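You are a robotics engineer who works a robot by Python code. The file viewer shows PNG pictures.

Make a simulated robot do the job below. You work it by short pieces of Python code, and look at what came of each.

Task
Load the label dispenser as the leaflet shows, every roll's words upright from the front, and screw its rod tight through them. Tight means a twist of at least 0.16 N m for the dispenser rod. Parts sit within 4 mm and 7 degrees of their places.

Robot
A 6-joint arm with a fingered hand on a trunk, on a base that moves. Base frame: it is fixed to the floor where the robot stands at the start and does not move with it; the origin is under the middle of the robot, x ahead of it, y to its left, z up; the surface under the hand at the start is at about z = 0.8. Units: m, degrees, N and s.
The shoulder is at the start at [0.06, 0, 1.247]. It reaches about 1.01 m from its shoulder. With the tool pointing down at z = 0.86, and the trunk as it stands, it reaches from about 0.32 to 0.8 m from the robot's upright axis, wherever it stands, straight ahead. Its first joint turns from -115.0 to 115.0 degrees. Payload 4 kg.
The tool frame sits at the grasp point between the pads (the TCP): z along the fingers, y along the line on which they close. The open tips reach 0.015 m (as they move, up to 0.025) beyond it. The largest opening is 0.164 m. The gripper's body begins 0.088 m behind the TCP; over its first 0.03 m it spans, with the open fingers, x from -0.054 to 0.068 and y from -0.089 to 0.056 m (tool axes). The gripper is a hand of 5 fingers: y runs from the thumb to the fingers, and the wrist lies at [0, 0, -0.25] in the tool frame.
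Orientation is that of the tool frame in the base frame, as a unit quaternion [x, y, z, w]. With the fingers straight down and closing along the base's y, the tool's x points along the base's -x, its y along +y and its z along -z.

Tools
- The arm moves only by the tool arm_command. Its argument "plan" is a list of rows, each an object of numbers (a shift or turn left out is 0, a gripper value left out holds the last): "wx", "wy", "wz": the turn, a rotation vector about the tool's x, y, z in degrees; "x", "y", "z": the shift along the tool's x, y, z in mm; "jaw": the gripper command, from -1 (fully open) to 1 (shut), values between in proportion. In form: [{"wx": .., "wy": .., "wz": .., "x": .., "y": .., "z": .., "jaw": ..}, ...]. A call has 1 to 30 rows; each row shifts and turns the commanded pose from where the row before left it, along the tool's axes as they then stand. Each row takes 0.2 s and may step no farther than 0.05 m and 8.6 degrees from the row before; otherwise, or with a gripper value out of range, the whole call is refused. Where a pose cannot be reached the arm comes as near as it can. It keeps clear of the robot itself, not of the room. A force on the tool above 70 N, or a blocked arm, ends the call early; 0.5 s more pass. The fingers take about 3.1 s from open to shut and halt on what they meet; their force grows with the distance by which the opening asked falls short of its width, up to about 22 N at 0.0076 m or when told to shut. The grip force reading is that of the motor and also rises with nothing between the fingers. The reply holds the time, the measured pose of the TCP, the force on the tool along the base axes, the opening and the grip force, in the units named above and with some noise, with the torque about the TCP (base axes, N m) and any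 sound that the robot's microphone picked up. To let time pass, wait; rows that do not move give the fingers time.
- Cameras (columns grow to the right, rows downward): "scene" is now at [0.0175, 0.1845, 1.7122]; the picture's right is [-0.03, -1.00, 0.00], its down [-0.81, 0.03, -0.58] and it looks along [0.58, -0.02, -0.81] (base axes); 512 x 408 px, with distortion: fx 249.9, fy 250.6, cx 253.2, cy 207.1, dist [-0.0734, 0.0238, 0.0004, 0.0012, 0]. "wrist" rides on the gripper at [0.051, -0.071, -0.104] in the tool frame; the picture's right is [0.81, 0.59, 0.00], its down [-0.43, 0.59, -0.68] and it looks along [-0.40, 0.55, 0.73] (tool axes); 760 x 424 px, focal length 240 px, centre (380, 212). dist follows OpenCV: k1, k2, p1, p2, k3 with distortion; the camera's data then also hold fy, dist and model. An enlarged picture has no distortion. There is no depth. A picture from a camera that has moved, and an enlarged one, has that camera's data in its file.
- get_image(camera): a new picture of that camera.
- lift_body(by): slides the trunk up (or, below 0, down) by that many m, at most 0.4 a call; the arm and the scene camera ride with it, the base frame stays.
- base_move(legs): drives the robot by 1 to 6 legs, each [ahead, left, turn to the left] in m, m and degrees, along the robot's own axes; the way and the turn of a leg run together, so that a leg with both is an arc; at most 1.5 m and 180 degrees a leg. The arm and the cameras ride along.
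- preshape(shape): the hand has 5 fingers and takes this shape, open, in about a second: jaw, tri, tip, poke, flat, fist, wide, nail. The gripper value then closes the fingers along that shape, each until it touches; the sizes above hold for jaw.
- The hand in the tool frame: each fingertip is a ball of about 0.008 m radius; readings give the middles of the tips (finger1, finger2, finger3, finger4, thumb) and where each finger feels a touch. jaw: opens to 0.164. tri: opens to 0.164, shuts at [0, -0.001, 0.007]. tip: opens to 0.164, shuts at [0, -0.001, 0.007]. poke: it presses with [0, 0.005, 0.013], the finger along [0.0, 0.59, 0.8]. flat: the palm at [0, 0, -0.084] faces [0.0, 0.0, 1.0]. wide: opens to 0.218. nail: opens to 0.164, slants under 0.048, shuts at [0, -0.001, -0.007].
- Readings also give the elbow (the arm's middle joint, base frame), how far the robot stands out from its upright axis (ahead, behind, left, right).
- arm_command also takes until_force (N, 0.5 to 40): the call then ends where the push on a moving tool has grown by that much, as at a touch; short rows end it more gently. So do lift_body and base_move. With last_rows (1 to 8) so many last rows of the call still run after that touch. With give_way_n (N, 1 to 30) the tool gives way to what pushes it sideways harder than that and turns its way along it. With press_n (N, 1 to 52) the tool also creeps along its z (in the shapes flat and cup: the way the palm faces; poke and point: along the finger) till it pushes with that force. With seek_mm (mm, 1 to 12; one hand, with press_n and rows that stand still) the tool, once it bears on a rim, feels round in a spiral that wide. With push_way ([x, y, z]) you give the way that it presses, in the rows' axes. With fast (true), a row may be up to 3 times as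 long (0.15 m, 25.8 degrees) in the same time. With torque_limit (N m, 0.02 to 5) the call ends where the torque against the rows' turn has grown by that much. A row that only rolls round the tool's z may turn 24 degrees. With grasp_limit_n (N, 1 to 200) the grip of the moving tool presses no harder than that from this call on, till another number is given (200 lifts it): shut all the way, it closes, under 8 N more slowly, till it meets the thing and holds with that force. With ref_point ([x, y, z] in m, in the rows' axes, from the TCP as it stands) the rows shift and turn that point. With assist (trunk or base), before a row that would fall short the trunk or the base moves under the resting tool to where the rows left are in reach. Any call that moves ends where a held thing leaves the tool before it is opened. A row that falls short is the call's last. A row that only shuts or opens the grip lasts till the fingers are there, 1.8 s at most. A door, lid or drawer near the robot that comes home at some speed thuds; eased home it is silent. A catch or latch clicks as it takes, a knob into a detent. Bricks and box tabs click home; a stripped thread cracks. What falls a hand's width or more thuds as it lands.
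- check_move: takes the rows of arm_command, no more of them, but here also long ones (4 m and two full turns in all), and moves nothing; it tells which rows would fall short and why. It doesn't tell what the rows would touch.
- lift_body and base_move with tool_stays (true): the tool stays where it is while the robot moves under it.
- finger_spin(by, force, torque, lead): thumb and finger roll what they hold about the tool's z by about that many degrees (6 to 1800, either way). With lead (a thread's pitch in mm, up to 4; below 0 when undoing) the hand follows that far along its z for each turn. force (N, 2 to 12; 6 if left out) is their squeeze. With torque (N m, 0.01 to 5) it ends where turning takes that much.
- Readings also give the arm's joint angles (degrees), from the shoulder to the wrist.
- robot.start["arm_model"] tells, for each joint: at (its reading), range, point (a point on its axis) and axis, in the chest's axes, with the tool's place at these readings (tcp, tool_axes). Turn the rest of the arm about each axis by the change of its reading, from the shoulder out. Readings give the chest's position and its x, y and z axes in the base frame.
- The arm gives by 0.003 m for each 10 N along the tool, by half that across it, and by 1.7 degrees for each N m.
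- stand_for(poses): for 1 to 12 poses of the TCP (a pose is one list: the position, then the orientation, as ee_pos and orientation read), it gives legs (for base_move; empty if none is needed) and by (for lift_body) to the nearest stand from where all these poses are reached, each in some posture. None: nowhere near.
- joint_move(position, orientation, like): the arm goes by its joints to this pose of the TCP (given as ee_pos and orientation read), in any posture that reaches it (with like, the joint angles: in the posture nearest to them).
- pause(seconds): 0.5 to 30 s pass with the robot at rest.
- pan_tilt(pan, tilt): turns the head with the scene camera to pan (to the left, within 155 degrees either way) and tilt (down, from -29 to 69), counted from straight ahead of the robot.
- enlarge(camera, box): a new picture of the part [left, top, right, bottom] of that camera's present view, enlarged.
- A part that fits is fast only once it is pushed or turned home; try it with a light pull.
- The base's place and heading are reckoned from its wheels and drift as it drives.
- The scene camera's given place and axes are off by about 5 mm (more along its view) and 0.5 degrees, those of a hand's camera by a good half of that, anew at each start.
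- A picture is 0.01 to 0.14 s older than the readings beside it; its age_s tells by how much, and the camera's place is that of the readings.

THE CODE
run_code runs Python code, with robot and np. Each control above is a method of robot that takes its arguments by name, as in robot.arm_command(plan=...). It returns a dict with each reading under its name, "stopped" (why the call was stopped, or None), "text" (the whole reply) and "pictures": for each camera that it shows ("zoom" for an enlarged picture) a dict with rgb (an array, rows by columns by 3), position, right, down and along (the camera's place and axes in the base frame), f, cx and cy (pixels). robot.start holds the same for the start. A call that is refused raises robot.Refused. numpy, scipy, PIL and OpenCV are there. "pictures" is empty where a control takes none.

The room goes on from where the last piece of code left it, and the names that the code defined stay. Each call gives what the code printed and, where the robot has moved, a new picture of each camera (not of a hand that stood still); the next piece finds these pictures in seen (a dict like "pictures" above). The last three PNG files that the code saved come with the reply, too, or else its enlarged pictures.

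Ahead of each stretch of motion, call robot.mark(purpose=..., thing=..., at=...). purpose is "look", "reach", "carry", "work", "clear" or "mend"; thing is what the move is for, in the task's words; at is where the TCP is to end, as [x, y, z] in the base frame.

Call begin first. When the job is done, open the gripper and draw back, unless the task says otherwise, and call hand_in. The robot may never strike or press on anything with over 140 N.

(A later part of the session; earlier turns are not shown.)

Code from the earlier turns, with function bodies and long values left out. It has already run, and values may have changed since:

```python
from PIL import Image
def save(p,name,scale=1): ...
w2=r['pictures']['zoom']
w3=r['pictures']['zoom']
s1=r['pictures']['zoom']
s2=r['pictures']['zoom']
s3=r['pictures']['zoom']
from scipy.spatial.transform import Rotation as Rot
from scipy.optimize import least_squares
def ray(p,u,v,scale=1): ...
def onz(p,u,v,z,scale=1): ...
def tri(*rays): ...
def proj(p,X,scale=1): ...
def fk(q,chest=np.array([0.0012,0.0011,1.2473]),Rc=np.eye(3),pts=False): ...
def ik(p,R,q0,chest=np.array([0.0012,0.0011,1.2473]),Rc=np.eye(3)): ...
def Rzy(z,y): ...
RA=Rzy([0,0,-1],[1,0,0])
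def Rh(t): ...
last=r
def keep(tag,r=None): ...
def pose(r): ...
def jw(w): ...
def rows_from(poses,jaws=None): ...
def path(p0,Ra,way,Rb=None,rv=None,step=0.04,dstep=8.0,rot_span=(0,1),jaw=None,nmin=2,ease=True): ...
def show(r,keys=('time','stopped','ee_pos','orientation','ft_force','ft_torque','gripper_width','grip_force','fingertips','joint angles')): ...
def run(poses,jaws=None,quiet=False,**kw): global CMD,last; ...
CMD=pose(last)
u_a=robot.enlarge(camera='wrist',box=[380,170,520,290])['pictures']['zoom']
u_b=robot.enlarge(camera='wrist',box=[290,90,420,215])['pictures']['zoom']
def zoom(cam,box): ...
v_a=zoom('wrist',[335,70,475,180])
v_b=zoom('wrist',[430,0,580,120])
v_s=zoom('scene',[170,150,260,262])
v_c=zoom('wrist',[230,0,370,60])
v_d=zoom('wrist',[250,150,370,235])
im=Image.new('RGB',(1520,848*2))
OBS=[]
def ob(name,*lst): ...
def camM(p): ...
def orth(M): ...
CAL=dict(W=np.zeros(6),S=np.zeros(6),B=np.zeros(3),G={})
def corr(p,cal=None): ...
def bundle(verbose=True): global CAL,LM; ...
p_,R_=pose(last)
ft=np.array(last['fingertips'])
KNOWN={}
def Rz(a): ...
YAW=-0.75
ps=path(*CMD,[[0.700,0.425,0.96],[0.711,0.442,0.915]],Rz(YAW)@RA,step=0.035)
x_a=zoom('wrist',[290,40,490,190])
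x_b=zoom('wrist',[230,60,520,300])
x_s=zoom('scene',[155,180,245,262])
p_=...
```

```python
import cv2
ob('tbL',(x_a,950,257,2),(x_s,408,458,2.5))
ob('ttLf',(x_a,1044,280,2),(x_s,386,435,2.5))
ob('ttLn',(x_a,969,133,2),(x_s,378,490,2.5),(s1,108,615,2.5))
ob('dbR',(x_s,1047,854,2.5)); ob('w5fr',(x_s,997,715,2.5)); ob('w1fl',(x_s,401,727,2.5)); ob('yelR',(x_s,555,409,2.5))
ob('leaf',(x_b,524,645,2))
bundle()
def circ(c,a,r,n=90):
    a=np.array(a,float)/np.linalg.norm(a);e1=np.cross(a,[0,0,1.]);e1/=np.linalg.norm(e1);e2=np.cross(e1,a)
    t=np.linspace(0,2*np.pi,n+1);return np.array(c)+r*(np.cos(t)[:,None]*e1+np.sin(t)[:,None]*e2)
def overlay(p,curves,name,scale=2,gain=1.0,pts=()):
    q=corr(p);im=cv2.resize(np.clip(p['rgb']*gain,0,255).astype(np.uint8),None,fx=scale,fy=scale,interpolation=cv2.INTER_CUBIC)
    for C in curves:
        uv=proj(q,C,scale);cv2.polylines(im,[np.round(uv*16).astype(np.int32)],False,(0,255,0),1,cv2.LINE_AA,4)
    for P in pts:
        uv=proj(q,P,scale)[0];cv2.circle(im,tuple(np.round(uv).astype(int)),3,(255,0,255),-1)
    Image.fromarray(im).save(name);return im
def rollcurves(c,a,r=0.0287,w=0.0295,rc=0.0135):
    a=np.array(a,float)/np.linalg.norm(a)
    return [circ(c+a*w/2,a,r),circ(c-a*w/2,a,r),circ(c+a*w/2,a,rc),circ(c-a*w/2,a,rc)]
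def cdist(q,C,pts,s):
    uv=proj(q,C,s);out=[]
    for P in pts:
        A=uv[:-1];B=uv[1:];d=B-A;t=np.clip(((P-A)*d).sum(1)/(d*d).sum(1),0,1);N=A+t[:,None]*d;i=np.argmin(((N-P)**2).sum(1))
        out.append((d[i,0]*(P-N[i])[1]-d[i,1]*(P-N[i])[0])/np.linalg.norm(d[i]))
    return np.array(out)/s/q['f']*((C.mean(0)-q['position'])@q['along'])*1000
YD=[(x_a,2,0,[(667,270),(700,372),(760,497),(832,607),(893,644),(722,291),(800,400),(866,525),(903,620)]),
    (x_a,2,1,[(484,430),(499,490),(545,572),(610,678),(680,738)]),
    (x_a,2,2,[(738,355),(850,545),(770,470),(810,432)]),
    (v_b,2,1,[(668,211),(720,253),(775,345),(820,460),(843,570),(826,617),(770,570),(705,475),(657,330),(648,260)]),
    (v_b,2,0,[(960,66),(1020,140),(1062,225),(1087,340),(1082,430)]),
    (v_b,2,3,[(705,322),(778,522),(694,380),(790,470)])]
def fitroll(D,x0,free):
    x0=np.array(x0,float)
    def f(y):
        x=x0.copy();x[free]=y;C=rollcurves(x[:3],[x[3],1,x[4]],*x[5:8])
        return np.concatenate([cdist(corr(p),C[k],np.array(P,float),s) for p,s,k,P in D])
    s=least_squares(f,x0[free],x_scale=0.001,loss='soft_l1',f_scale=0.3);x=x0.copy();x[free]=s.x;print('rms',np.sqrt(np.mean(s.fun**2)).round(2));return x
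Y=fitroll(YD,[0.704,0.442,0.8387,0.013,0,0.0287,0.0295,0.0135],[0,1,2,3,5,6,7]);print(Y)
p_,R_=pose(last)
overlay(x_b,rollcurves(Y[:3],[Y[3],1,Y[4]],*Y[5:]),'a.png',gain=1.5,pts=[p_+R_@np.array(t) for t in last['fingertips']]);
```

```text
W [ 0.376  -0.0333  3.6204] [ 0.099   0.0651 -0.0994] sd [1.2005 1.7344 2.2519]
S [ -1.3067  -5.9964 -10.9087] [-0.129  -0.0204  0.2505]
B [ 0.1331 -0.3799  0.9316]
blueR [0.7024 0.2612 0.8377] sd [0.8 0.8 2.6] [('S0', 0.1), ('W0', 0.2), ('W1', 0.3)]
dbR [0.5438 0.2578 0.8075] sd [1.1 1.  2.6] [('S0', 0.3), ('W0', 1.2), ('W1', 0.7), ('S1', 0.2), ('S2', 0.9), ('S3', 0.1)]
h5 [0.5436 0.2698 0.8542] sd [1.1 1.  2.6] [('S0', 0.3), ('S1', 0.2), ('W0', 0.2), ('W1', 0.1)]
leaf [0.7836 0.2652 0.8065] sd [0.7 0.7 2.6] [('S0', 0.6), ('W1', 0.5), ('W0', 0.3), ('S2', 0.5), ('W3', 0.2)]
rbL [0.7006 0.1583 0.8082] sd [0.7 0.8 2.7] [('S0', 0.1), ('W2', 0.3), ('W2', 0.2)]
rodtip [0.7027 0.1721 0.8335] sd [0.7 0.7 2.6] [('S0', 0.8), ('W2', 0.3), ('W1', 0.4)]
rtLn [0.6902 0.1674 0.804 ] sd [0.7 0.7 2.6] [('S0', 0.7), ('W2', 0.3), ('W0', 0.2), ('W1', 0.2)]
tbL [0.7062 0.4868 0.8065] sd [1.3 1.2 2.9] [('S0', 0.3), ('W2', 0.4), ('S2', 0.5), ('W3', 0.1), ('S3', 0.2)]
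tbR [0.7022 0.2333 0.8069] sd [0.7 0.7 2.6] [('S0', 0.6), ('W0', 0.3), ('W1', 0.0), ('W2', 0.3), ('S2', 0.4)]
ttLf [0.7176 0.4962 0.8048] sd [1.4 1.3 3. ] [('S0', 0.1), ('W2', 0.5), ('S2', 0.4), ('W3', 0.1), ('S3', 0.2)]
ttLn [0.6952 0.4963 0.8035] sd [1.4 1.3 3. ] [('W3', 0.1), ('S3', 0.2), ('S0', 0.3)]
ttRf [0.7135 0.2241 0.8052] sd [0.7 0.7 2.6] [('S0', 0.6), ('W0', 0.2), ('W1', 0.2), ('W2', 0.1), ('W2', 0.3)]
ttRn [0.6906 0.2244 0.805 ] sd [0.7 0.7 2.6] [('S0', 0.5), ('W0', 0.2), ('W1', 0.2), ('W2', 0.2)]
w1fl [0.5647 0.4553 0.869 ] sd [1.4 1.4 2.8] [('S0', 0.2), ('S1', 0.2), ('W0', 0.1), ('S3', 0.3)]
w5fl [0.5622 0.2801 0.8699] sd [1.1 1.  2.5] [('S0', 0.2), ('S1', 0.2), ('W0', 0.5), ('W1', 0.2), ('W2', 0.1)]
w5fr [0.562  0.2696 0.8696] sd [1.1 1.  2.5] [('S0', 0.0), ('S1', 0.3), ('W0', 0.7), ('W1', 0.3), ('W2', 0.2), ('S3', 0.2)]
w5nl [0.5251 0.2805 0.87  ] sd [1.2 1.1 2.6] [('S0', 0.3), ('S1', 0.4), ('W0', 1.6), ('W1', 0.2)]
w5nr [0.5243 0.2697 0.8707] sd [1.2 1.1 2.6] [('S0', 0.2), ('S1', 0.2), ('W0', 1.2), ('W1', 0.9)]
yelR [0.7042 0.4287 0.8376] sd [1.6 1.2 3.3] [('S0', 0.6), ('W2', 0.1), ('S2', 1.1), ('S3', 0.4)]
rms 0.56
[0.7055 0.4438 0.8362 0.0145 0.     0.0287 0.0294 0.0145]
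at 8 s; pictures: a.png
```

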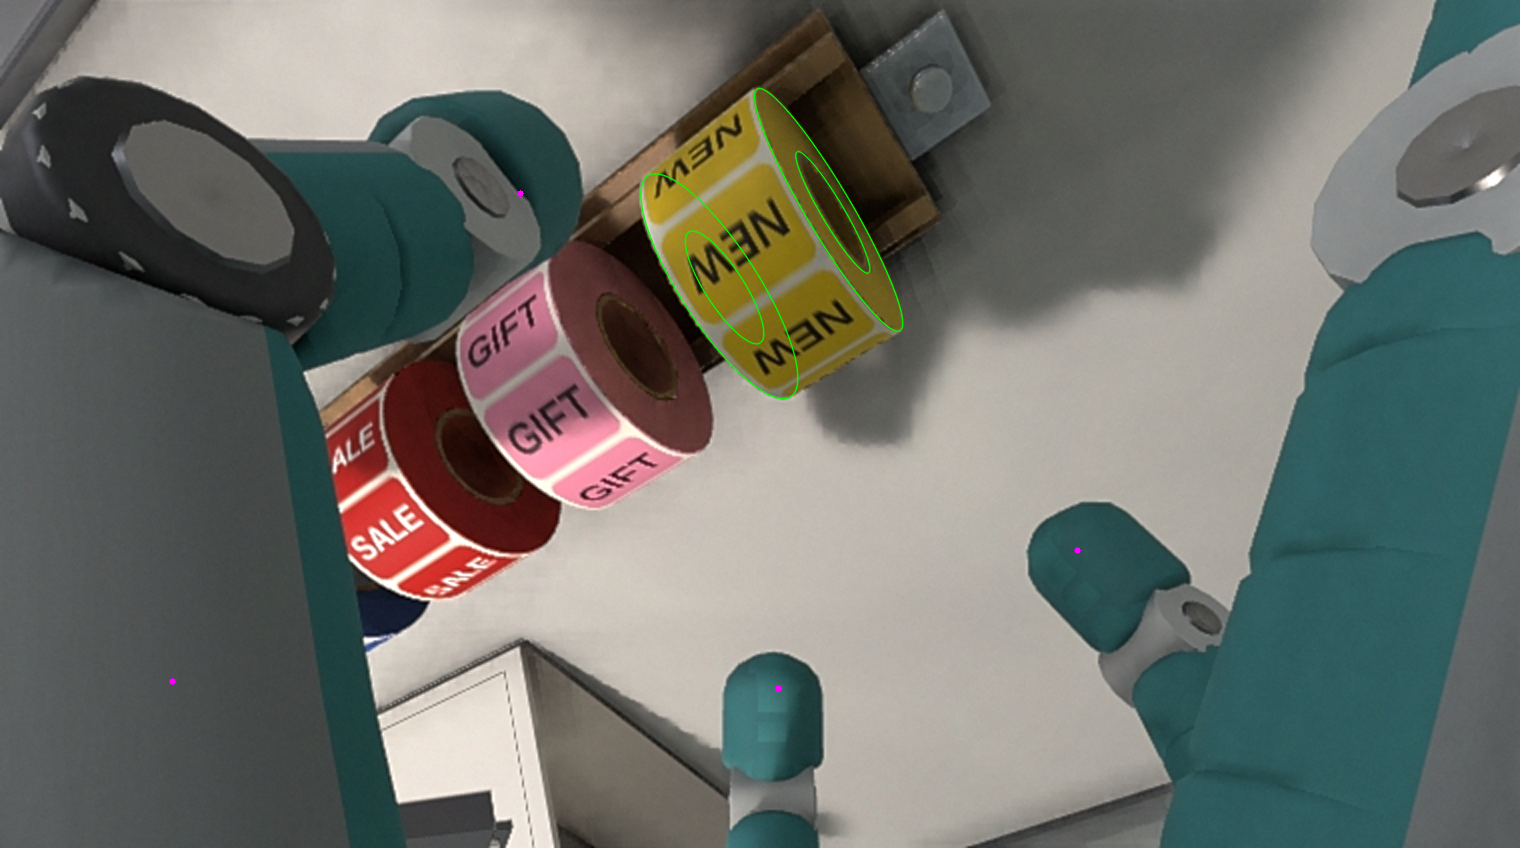

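```python
tgt=Y[:3]+[0.006,0,0.0193]
print(tgt)
ps=path(*CMD,[tgt+[0,0.0005,0.025],tgt+[0,0.0005,0]],Rz(YAW)@RA,step=0.018)
robot.mark(purpose='reach',thing='yellow roll',at=tgt.tolist())
run(ps,[None]*(len(ps)-1)+[jw(0.090)])
y_a=zoom('wrist',[230,80,520,320]); y_a['g']='W4'
p_,R_=pose(last)
overlay(y_a,rollcurves(Y[:3],[Y[3],1,Y[4]],*Y[5:]),'a.png',gain=1.5,pts=[p_+R_@np.array(t) for t in last['fingertips']]);
print(R_.T@(Y[:3]-p_))
```

```text
[0.7115 0.4438 0.8555]
time: 9.7
ee_pos: [0.7096, 0.4439, 0.8567]
orientation: [0.71, 0.704, 0.0, -0.001]
ft_force: [0.7, 0.0, 0.3]
ft_torque: [-0.01, -0.03, 0.0]
gripper_width: 0.0879
grip_force: 0.0
fingertips: [[0.1108, -0.0354, -0.0094], [0.0305, 0.0421, 0.0072], [-0.0309, 0.0415, 0.0072], [-0.1085, -0.0345, -0.007], [0.0, -0.0526, 0.0071]]
joint angles: [-37.9, 77.8, 0.0, 43.3, 0.2, 58.9, 38.2]
joints allow a turn about the tool's z of: [130.0, -210.0]
[-0.0002 -0.004   0.0205]
at 10 s; pictures: scene, wrist, a.png
```

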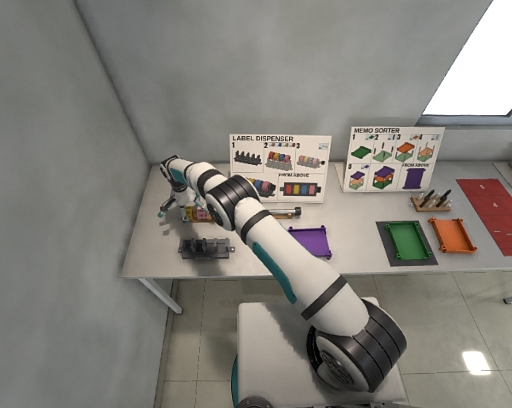

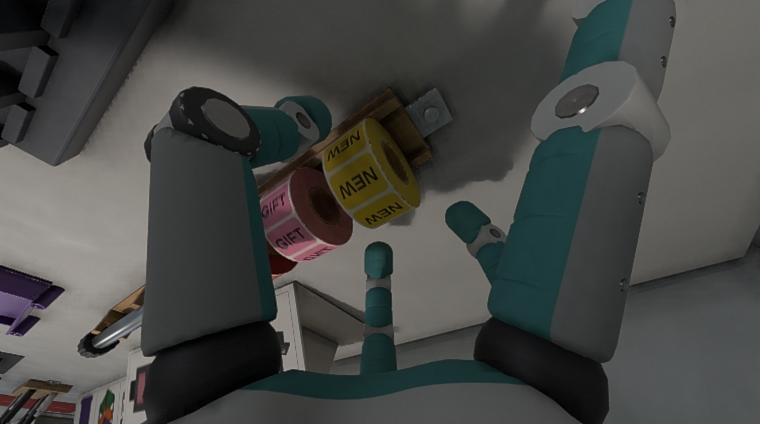

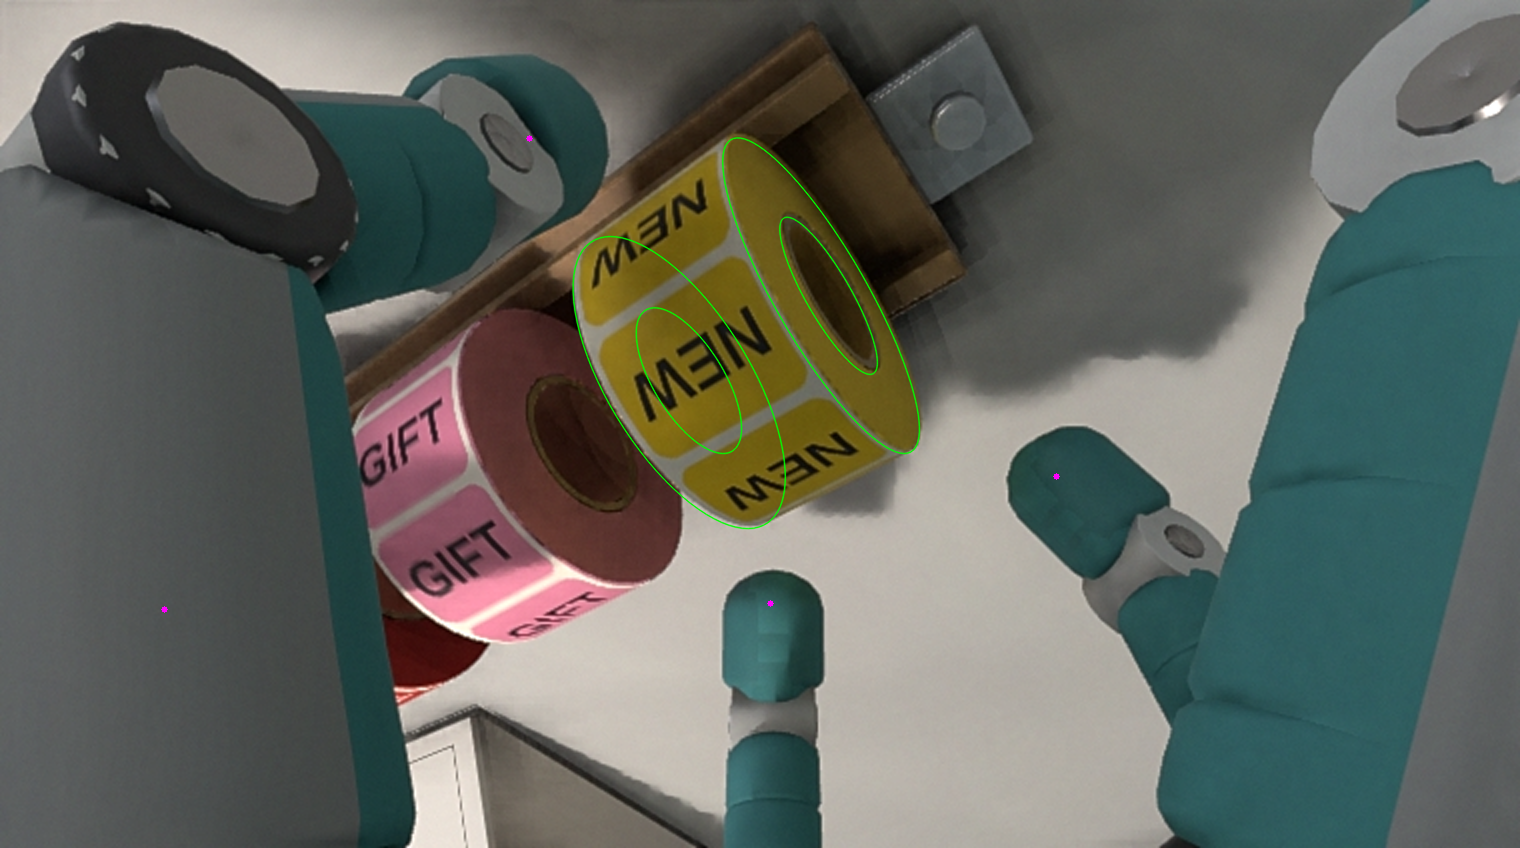

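```python
robot.mark(purpose='reach',thing='yellow roll',at=tgt.tolist())
last=robot.arm_command(plan=[dict(y=2.0,z=1.2,jaw=jw(0.075)),dict(jaw=1)],grasp_limit_n=6); show(last)
CMD=(CMD[0]+CMD[1]@np.array([0,0.002,0.0012]),CMD[1])
y_b=zoom('wrist',[230,80,520,320]); y_b['g']='W5'
p_,R_=pose(last)
overlay(y_b,rollcurves(Y[:3],[Y[3],1,Y[4]],*Y[5:]),'a.png',gain=1.5,pts=[p_+R_@np.array(t) for t in last['fingertips']]);
print(R_.T@(Y[:3]-p_))
```

```text
time: 11.8
ee_pos: [0.7107, 0.4446, 0.8551]
orientation: [0.71, 0.704, 0.0, -0.001]
ft_force: [-0.8, -0.6, 1.0]
ft_torque: [0.01, 0.02, -0.02]
gripper_width: 0.053
grip_force: 5.8
fingertips: [[0.1097, -0.036, -0.008], [0.0178, 0.0259, 0.0072], [-0.0179, 0.0251, 0.0063], [-0.1085, -0.0345, -0.007], [-0.0001, -0.0374, 0.0067]]
touch: [-, [0.0158, 0.0215, 0.0092], [-0.0138, 0.0195, 0.0092], -, [0.0001, -0.0322, 0.0092]]
joint angles: [-37.8, 78.2, 0.0, 42.5, 0.2, 59.2, 38.2]
joints allow a turn about the tool's z of: [130.0, -210.0]
[-0.0009 -0.0051  0.0189]
at 12 s; pictures: scene, wrist, a.png
```

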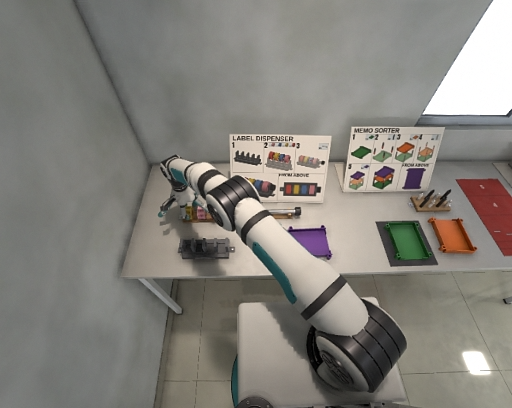

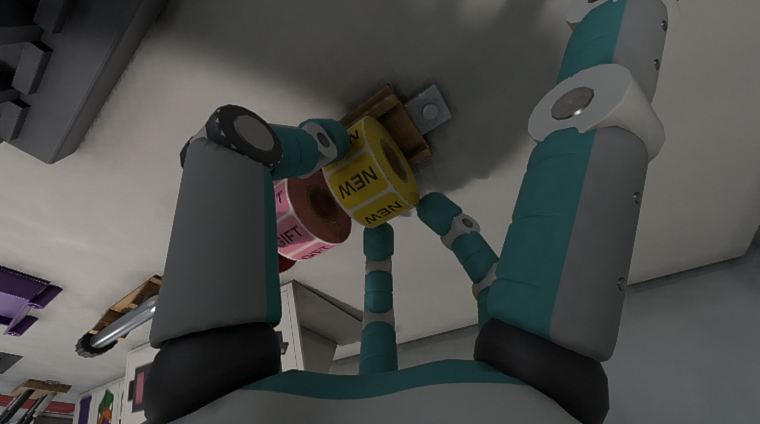

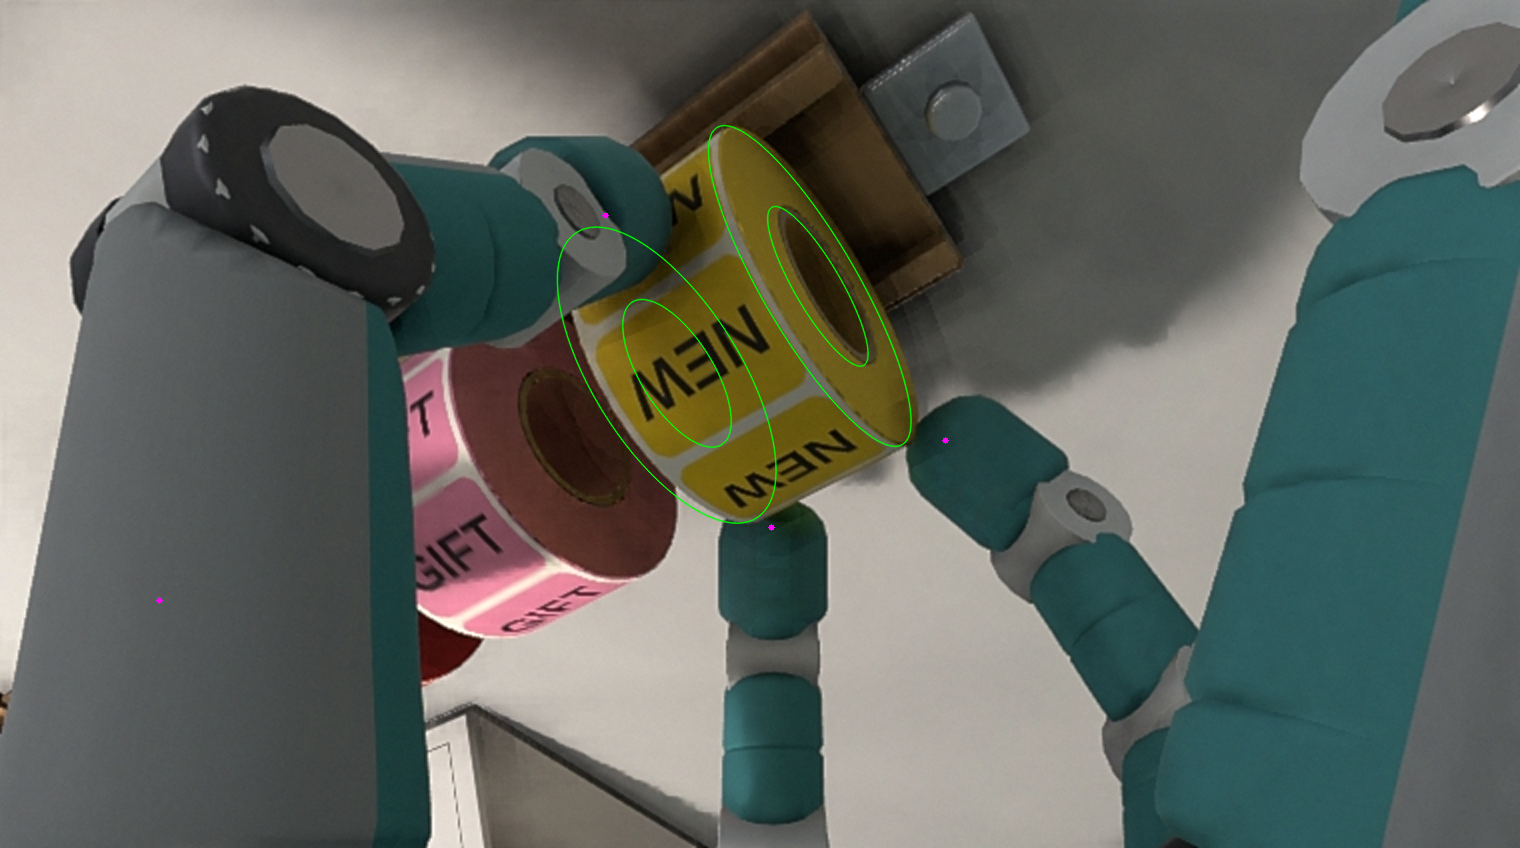

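```python
SL={1:0.4281,2:0.3844,3:0.3406,4:0.2969}
def slotc(k): return np.array([0.5436+0.0135*(SL[k]-0.27),SL[k],0.8542])
inh=np.array([0,-0.0045,0.0189]);Rg=Rz(YAW)@RA
hov=slotc(2)+[0,0,0.052]-Rg@inh
robot.mark(purpose='carry',thing='yellow roll',at=(slotc(2)-Rg@inh).tolist())
ps=path(*CMD,[CMD[0]+[-0.002,0,0.03],CMD[0]+[-0.03,-0.008,0.075],hov+[0.04,0.012,0.017],hov],Rg,step=0.028)
run(ps,grasp_limit_n=7)
a_a=zoom('wrist',[230,40,520,280]); a_a['g']='W6'; save(np.clip(a_a['rgb']*1.6,0,255).astype(np.uint8),'a.png',2)
a_s=zoom('scene',[165,205,245,265]); a_s['g']='S6'; save(a_s,'b.png',2.5)
```

```text
STOPPED stopped in row 4: the held thing left the tool; the commanded pose is now the measured one
time: 12.9
ee_pos: [0.7092, 0.444, 0.8828]
orientation: [0.71, 0.704, -0.001, -0.001]
ft_force: [-1.0, 0.1, -1.0]
ft_torque: [0.02, -0.02, 0.03]
gripper_width: 0.0397
grip_force: 0.1
fingertips: [[0.112, -0.036, -0.0116], [0.0155, 0.0202, 0.0065], [-0.0152, 0.0202, 0.0079], [-0.1104, -0.036, -0.0086], [-0.0003, -0.0313, 0.0066]]
joint angles: [-37.8, 74.2, 0.0, 46.1, 0.2, 59.7, 38.2]
joints allow a turn about the tool's z of: [130.0, -210.0]
stopped in row 4: the held thing left the tool; the commanded pose is now the measured one
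at 14 s; pictures: scene, wrist, a.png, b.png
```

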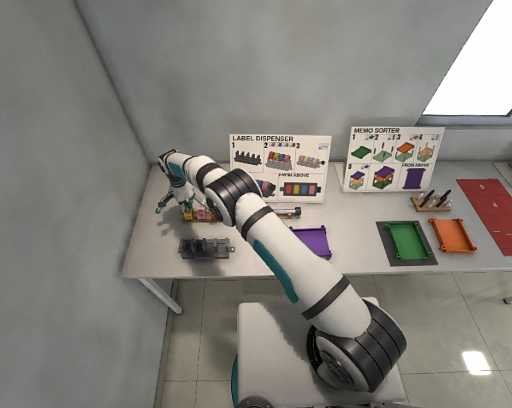

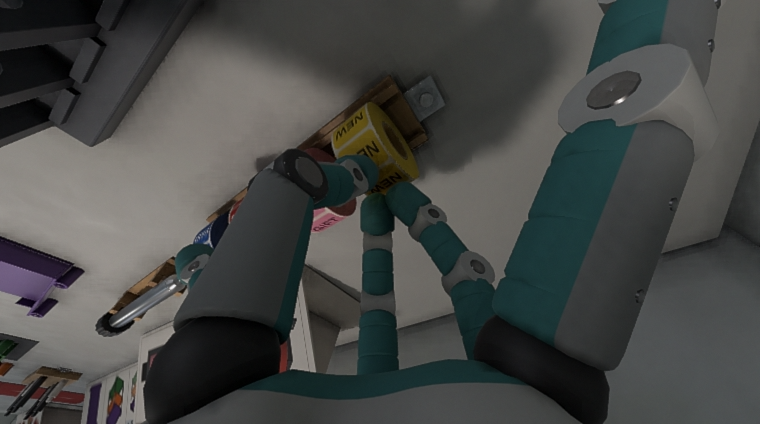

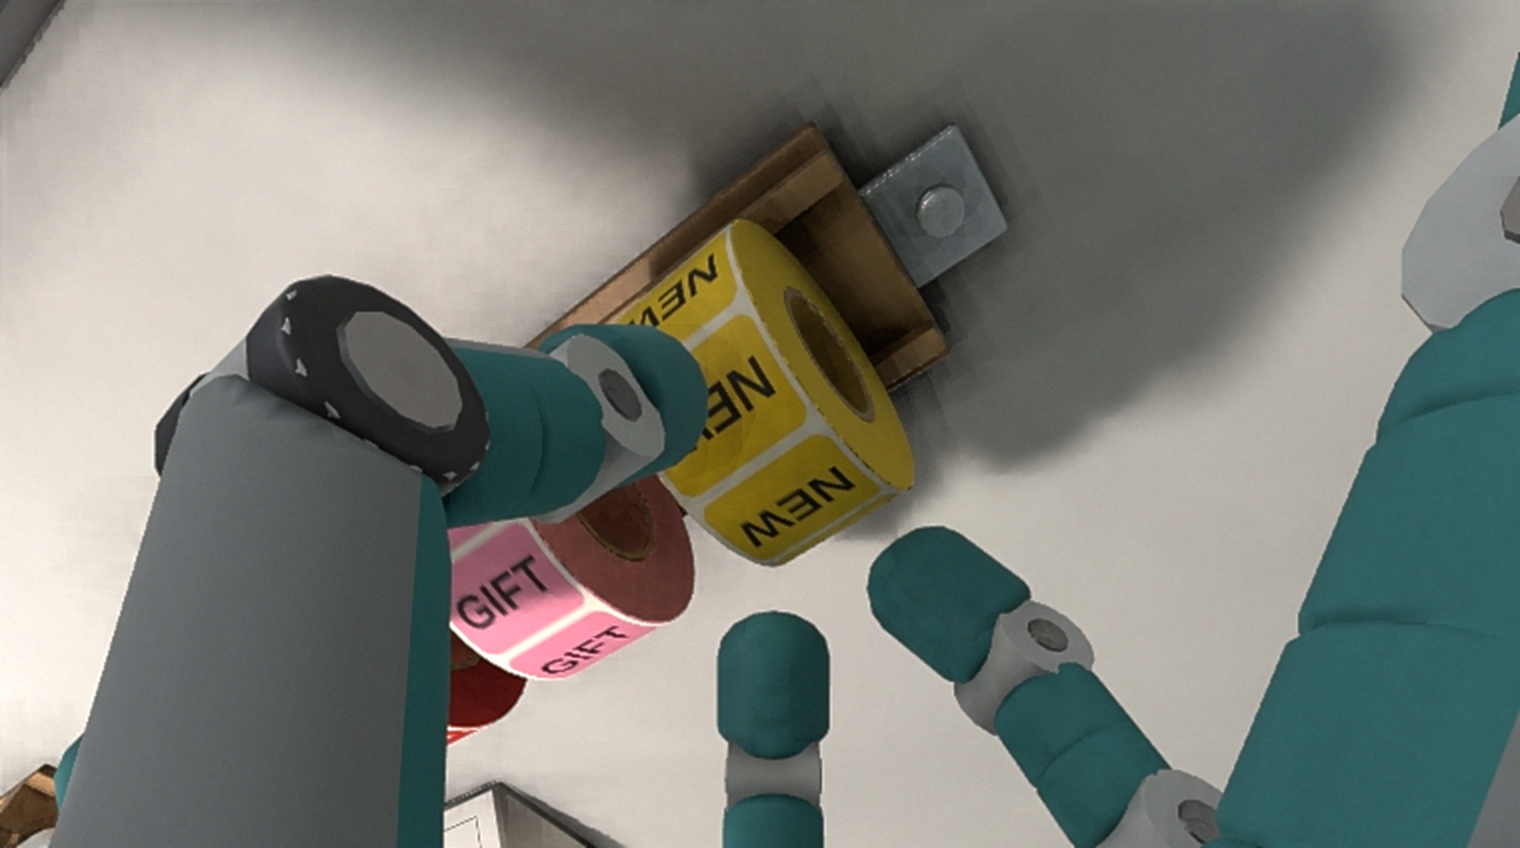

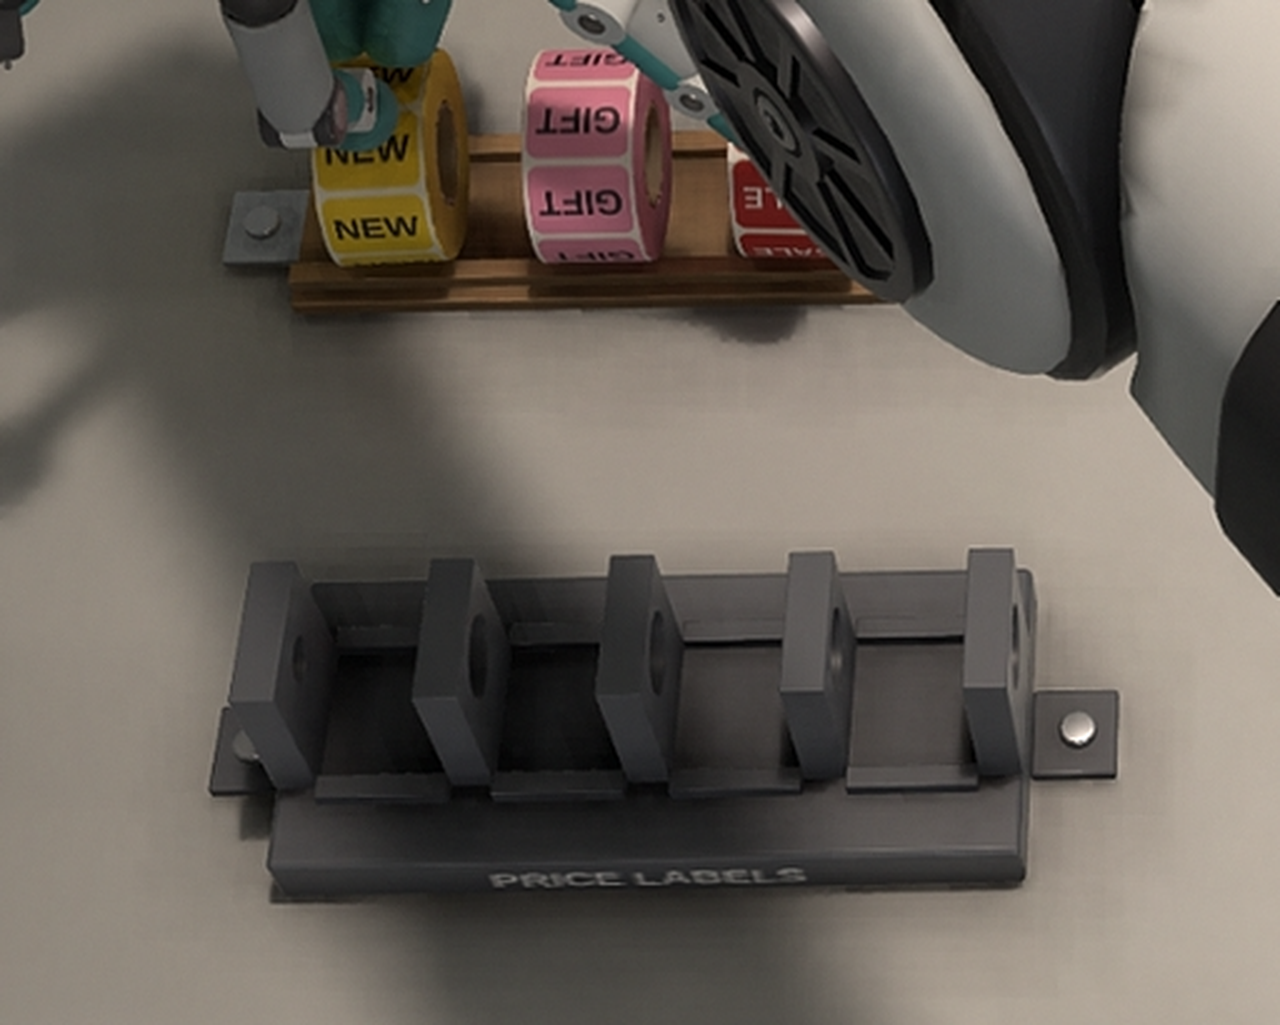

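```python
ob('tbL',(y_a,958,121,2),(y_b,955,110,2),(a_a,941,211,2),(a_s,262,220,2.5))
ob('ttLf',(y_a,1032,141,2),(y_b,1030,129,2),(a_a,1007,230,2),(a_s,232,191,2.5))
ob('ttLn',(y_a,975,27,2),(y_b,971,14,2),(a_a,955,126,2))
ob('dbR',(a_s,1077,728,2.5)); ob('w5fr',(a_s,1013,548,2.5)); ob('w1fl',(a_s,252,564,2.5)); ob('w5nr',(a_s,1009,684,2.5)); ob('w5nl',(a_s,963,685,2.5));ob('w5fl',(a_s,968,549,2.5))
ob('leaf',(y_a,477,708,2),(y_b,472,706,2),(a_a,496,784,2))
bundle()
Y=fitroll(YD,Y,[0,1,2,3,5,6,7]);print(Y)
YD2=[(a_a,2,0,[(735,221),(745,280),(785,372),(838,447),(890,488),(913,468),(890,395),(835,303),(772,235)]),(a_a,2,1,[(668,490),(700,530),(745,560)])]
Y2=fitroll(YD2,Y,[0,1,2,3]);print(Y2)
overlay(a_a,rollcurves(Y2[:3],[Y2[3],1,Y2[4]],*Y2[5:]),'a.png',gain=1.5)
def Rx(a): return Rot.from_euler('x',a,degrees=True).as_matrix()
ch=np.array(last['chest position']);print(ch)
for t in (-6,-8,-10): print(t,ik(np.array([0.7105,0.444,0.8415]),Rz(YAW)@Rx(t)@RA,last['joint angles'],ch))
```

```text
W [ 1.3002 -1.5473  1.4073] [ 0.0779  0.0365 -0.0838] sd [1.1622 1.7267 1.8521]
S [ -1.0773  -3.561  -18.5409] [-0.0989 -0.0401  0.3586]
B [-0.6079 -0.2699  0.6433]
blueR [0.7016 0.2622 0.8357] sd [0.8 0.8 2.4] [('S0', 0.1), ('W0', 0.2), ('W1', 0.3)]
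dbR [0.5418 0.2591 0.8049] sd [1.  0.9 2.4] [('S0', 0.4), ('W0', 1.1), ('W1', 0.7), ('S1', 0.3), ('S2', 0.9), ('S3', 0.1), ('S6', 0.4)]
h5 [0.5415 0.271  0.8521] sd [1.  1.  2.3] [('S0', 0.3), ('S1', 0.2), ('W0', 0.2), ('W1', 0.1)]
leaf [0.7835 0.2661 0.8041] sd [0.7 0.6 2.3] [('S0', 0.4), ('W1', 0.7), ('W0', 0.4), ('S2', 0.5), ('W3', 0.7), ('W4', 0.5), ('W5', 0.7), ('W6', 0.4)]
rbL [0.6998 0.1584 0.8059] sd [0.7 0.7 2.5] [('S0', 0.0), ('W2', 0.2), ('W2', 0.2)]
rodtip [0.7018 0.1724 0.8314] sd [0.6 0.6 2.4] [('S0', 0.7), ('W2', 0.3), ('W1', 0.4)]
rtLn [0.6892 0.1676 0.8016] sd [0.7 0.7 2.4] [('S0', 0.8), ('W2', 0.4), ('W0', 0.2), ('W1', 0.2)]
tbL [0.7055 0.4894 0.8052] sd [1.2 1.  2.5] [('S0', 0.3), ('W2', 0.5), ('S2', 0.5), ('W3', 0.1), ('S3', 0.2), ('W4', 0.2), ('W5', 0.1), ('W6', 0.2), ('S6', 0.6)]
tbR [0.7015 0.2341 0.8046] sd [0.7 0.7 2.4] [('S0', 0.6), ('W0', 0.4), ('W1', 0.0), ('W2', 0.2), ('S2', 0.4)]
ttLf [0.7168 0.4988 0.804 ] sd [1.3 1.1 2.6] [('S0', 0.3), ('W2', 0.6), ('S2', 0.3), ('W3', 0.2), ('S3', 0.3), ('W4', 0.4), ('W5', 0.1), ('W6', 0.5), ('S6', 0.4)]
ttLn [0.6944 0.4991 0.8021] sd [1.3 1.1 2.6] [('W3', 0.1), ('S3', 0.2), ('S0', 0.3), ('W4', 0.1), ('W5', 0.1), ('W6', 0.2)]
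ttRf [0.7128 0.2248 0.8029] sd [0.6 0.7 2.4] [('S0', 0.6), ('W0', 0.1), ('W1', 0.2), ('W2', 0.1), ('W2', 0.3)]
ttRn [0.6898 0.2251 0.8026] sd [0.7 0.7 2.4] [('S0', 0.5), ('W0', 0.2), ('W1', 0.2), ('W2', 0.3)]
w1fl [0.5631 0.4581 0.8672] sd [1.3 1.3 2.5] [('S0', 0.3), ('S1', 0.3), ('W0', 0.2), ('S3', 0.2), ('S6', 0.1)]
w5fl [0.5603 0.2815 0.8679] sd [1.  0.9 2.3] [('S0', 0.2), ('S1', 0.1), ('W0', 0.6), ('W1', 0.1), ('W2', 0.2), ('S6', 0.3)]
w5fr [0.5601 0.2708 0.8678] sd [1.  0.9 2.3] [('S0', 0.0), ('S1', 0.3), ('W0', 0.7), ('W1', 0.3), ('W2', 0.2), ('S3', 0.2), ('S6', 0.1)]
w5nl [0.5229 0.2818 0.8681] sd [1.1 1.  2.3] [('S0', 0.3), ('S1', 0.4), ('W0', 1.6), ('W1', 0.2), ('S6', 0.1)]
w5nr [0.5222 0.2708 0.8689] sd [1.1 1.  2.4] [('S0', 0.1), ('S1', 0.3), ('W0', 1.3), ('W1', 0.9), ('S6', 0.3)]
yelR [0.7033 0.431  0.8364] sd [1.5 1.1 2.9] [('S0', 0.5), ('W2', 0.1), ('S2', 1.1), ('S3', 0.5)]
rms 0.57
[0.7046 0.4461 0.8354 0.0148 0.     0.0288 0.0296 0.0146]
rms 0.54
[ 0.7046  0.4471  0.8381 -0.0215  0.      0.0288  0.0296  0.0146]
[0.0835 0.0028 1.2472]
-6 (array([-39.4674,  87.2143,   0.    ,  27.9705,  -4.9044,  68.8468,  42.1519]), np.float64(4.1234918556205304e-13))
-8 (array([-39.978 ,  91.6019,   0.    ,  19.7357,  -6.2912,  74.0716,  42.7445]), np.float64(3.571106257732307e-13))
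-10 (array([-40.4768,  95.8666,   0.    ,  11.7891,  -7.6407,  78.7714,  43.1158]), np.float64(3.0720850029140427))
at 14 s; pictures: a.png
```

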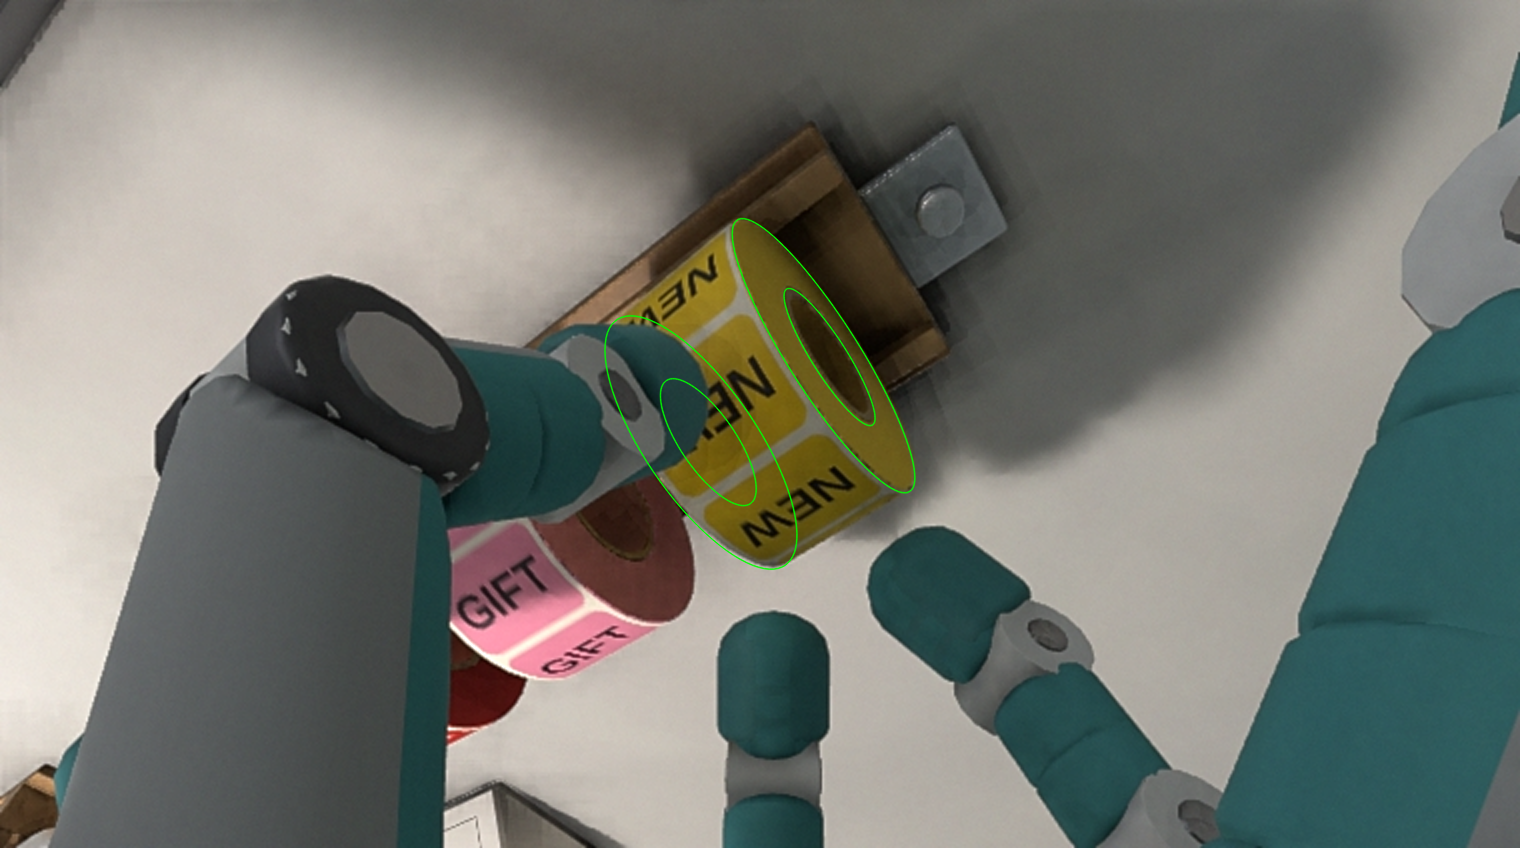

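```python
CAL['f']=dict(W=0.,S=0.)
def corr(p,cal=None):
    cal=cal or CAL
    g=p.get('g') or ('W' if p.get('cam','wrist')=='wrist' else 'S')+'x'
    c=cal[g[0]];M=orth(camM(p))
    pos=np.array(p['position'])+M@c[:3];M=M@Rot.from_rotvec(c[3:]).as_matrix()
    if g in cal['G']:
        e=cal['G'][g];pos=pos+e[:3];M=Rot.from_rotvec(e[3:]).as_matrix()@M
    if g[1:]=='0':
        Rb=Rot.from_rotvec([0,0,cal['B'][2]]).as_matrix();pos=Rb@pos+np.r_[cal['B'][:2],0];M=Rb@M
    q=dict(p);q.update(position=pos,right=M[:,0],down=M[:,1],along=M[:,2],f=p['f']*(1+cal['f'][g[0]]));return q
def bundle(verbose=True,fs=(0.005,0.01)):
    global CAL,LM
    names=sorted({o[0] for o in OBS if o[0] not in KNOWN});groups=sorted({o[1]['g'] for o in OBS})
    X0=[tri(*[ray(o[1],o[2],o[3],o[4]) for o in OBS if o[0]==n])[0] for n in names]
    N=17
    def un(x):
        cal=dict(W=x[:6],S=x[6:12],B=x[12:15],f=dict(W=x[15],S=x[16]),G={g:x[N+6*i:N+6+6*i] for i,g in enumerate(groups)})
        L=dict(zip(names,x[N+6*len(groups):].reshape(-1,3)));L.update(KNOWN);return cal,L
    byp={}
    for i,o in enumerate(OBS): byp.setdefault(id(o[1]),[]).append(i)
    UV=np.array([[o[2],o[3]] for o in OBS],float);SC=np.array([o[4] for o in OBS],float)[:,None]
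    w=np.array([1/(0.25 if o[1]['g'][0]=='W' and o[1]['g'][1:] not in('0','1') else 0.4) for o in OBS])[:,None]
    def f(x,det=False):
        cal,L=un(x);res=np.zeros((len(OBS),2))
        for idx in byp.values():
            q=corr(OBS[idx[0]][1],cal);P=np.array([L[OBS[i][0]] for i in idx]);D=(P-q['position'])@q['along']
            res[idx]=(proj(q,P,SC[idx])-UV[idx])/SC[idx]/q['f']*D[:,None]*1000
        if det: return res
        return np.r_[(res*w).ravel(),x[:3]/0.002,x[3:6]/np.radians(0.25),x[6:9]/[0.004,0.004,0.008],x[9:12]/np.radians(0.4),x[12:14]/0.002,x[14]/0.003,x[15:17]/fs,
                     np.concatenate([np.r_[cal['G'][g][:3]/0.0004,cal['G'][g][3:]/0.0012] for g in groups])]
    s=least_squares(f,np.r_[np.zeros(N+6*len(groups)),np.ravel(X0)],x_scale=0.001,loss='soft_l1',f_scale=2)
    CAL,LM=un(s.x)
    cov=np.linalg.inv(s.jac.T@s.jac);sd=np.sqrt(np.diag(cov))*1000
    print('cost',s.cost,'W',CAL['W'][:3]*1000,np.degrees(CAL['W'][3:]),'sd',sd[:3]);print('S',CAL['S'][:3]*1000,np.degrees(CAL['S'][3:]));print('B',CAL['B']*1000,CAL['f'],sd[15:17])
    res=f(s.x,True)
    if verbose:
        for i,n in enumerate(names): print(n,LM[n],'sd',sd[N+6*len(groups):].reshape(-1,3)[i].round(1),'max',max([(round(float(np.linalg.norm(r_)),1),o[1]['g']) for o,r_ in zip(OBS,res) if o[0]==n]))
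bundle()
print({g:(v[:3]*1000).round(1) for g,v in CAL['G'].items()})
Y=fitroll(YD,Y,[0,1,2,3,5,6,7]);print(Y)
Y2=fitroll(YD2,Y,[0,1,3]);print(Y2)
Y2=fitroll(YD2,Y,[0,1]);print(Y2)
def Ry(a): return Rot.from_euler('y',a,degrees=True).as_matrix()
Rg=Rz(YAW)@Ry(-6)@Rx(-8)@RA
inh=np.array([0,-0.006,0.0055])
print(Y2[:3]-Rg@inh,ik(Y2[:3]-Rg@inh,Rg,last['joint angles'],ch))
```

```text
cost 66.73534330059613 W [ 1.3201 -1.5852 -0.4688] [ 0.0385  0.0738 -0.1137] sd [1.2103 1.7294 1.7566]
S [-2.5752 -2.5913 -6.2428] [-0.0465  0.0305  0.3501]
B [-0.5548 -0.2695  0.5926] {'W': np.float64(0.002451268804116998), 'S': np.float64(-0.0139874278779004)} [2.8841 6.8906]
blueR [0.7014 0.2625 0.8361] sd [0.8 0.9 2.4] max (0.3, 'W1')
dbR [0.5414 0.2594 0.8051] sd [1.2 1.  2.4] max (1.0, 'W0')
h5 [0.5411 0.2713 0.8525] sd [1.2 1.  2.3] max (0.3, 'S0')
leaf [0.7833 0.2664 0.8048] sd [0.7 0.7 2.3] max (0.6, 'W1')
rbL [0.6999 0.1584 0.806 ] sd [0.8 0.9 2.5] max (0.2, 'W2')
rodtip [0.7017 0.1725 0.832 ] sd [0.7 0.8 2.3] max (0.7, 'S0')
rtLn [0.689  0.1677 0.8022] sd [0.8 0.8 2.4] max (0.7, 'S0')
tbL [0.7048 0.4901 0.8061] sd [1.3 1.1 2.5] max (0.6, 'S6')
tbR [0.7013 0.2345 0.8049] sd [0.8 0.8 2.4] max (0.6, 'S0')
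ttLf [0.7163 0.4994 0.8047] sd [1.3 1.1 2.6] max (0.6, 'W2')
ttLn [0.6937 0.4998 0.803 ] sd [1.3 1.1 2.6] max (0.3, 'S0')
ttRf [0.7128 0.2252 0.8032] sd [0.7 0.8 2.4] max (0.8, 'S0')
ttRn [0.6897 0.2254 0.803 ] sd [0.8 0.8 2.4] max (0.6, 'S0')
w1fl [0.5626 0.4585 0.8677] sd [1.4 1.3 2.5] max (0.3, 'S1')
w5fl [0.5598 0.2818 0.8685] sd [1.1 1.  2.3] max (0.8, 'W0')
w5fr [0.5596 0.2711 0.8682] sd [1.1 1.  2.3] max (0.6, 'W0')
w5nl [0.5225 0.2822 0.8686] sd [1.2 1.1 2.3] max (1.6, 'W0')
w5nr [0.5218 0.2712 0.8693] sd [1.2 1.1 2.3] max (1.2, 'W0')
yelR [0.703  0.4317 0.8369] sd [1.5 1.1 2.9] max (1.0, 'S2')
{'S0': array([-0.,  0.,  0.]), 'S1': array([ 0., -0.,  0.]), 'S2': array([ 0., -0.,  0.]), 'S3': array([ 0.,  0., -0.]), 'S6': array([-0., -0., -0.]), 'W0': array([ 0. , -0.1, -0.2]), 'W1': array([-0.1,  0. ,  0.1]), 'W2': array([ 0.2, -0.1, -0.1]), 'W3': array([ 0.2,  0.1, -0.5]), 'W4': array([0.1, 0.3, 0.7]), 'W5': array([-0.2, -0.1,  0.6]), 'W6': array([-0.3, -0.1, -0.5])}
rms 0.56
[0.704  0.4468 0.8361 0.0143 0.     0.0288 0.0296 0.0146]
rms 0.65
[ 0.705   0.4466  0.8361 -0.0279  0.      0.0288  0.0296  0.0146]
rms 0.97
[0.704  0.4463 0.8361 0.0143 0.     0.0288 0.0296 0.0146]
[0.7094 0.447  0.8422] (array([-41.5541,  82.2631,   0.    ,  37.8554, -11.3246,  61.4313,  48.286 ]), np.float64(4.5006760569265263e-13))
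at 14 s; pictures: none, as the robot has not moved
```

```python
Yc=np.array([0.7045,0.4465,0.836])
tgt=Yc-Rg@inh
robot.mark(purpose='mend',thing='yellow roll',at=tgt.tolist())
up=tgt+[0,0,0.040]
ps=path(*CMD,[up],Rg,nmin=6)
rows=rows_from(ps,[None]+[jw(0.092)]*(len(ps)-1))+[dict(jaw=jw(0.092))]
ps2=path(up,Rg,[tgt],Rg,step=0.014)
rows+=rows_from(ps2)
last=robot.arm_command(plan=rows,grasp_limit_n=9); CMD=ps2[-1]; show(last)
def look_roll(c,name='a.png',ax=None,box=[230,80,520,320]):
    z=zoom('wrist',box); p_,R_=pose(last)
    overlay(z,rollcurves(c,[0.0135,1,0] if ax is None else ax,0.0288,0.0296,0.0143),name,gain=1.5,pts=[p_+R_@np.array(t) for t in last['fingertips']])
    print('roll in tool',R_.T@(c-p_)); return z
b_a=look_roll(Yc)
```

```text
time: 16.5
ee_pos: [0.7096, 0.4458, 0.8418]
orientation: [0.712, 0.696, -0.012, 0.087]
ft_force: [0.4, 0.4, -0.5]
ft_torque: [0.03, 0.01, 0.0]
gripper_width: 0.0911
grip_force: 0.1
fingertips: [[0.1128, -0.0376, -0.0111], [0.0301, 0.0429, 0.0068], [-0.0308, 0.0429, 0.0058], [-0.1128, -0.0364, -0.0109], [-0.0003, -0.0536, 0.0079]]
joint angles: [-41.4, 81.3, 0.0, 39.0, -11.4, 60.9, 48.3]
joints allow a turn about the tool's z of: [120.0, -220.0]
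roll in tool [ 0.0013 -0.0057  0.0051]
at 17 s; pictures: scene, wrist, a.png
```

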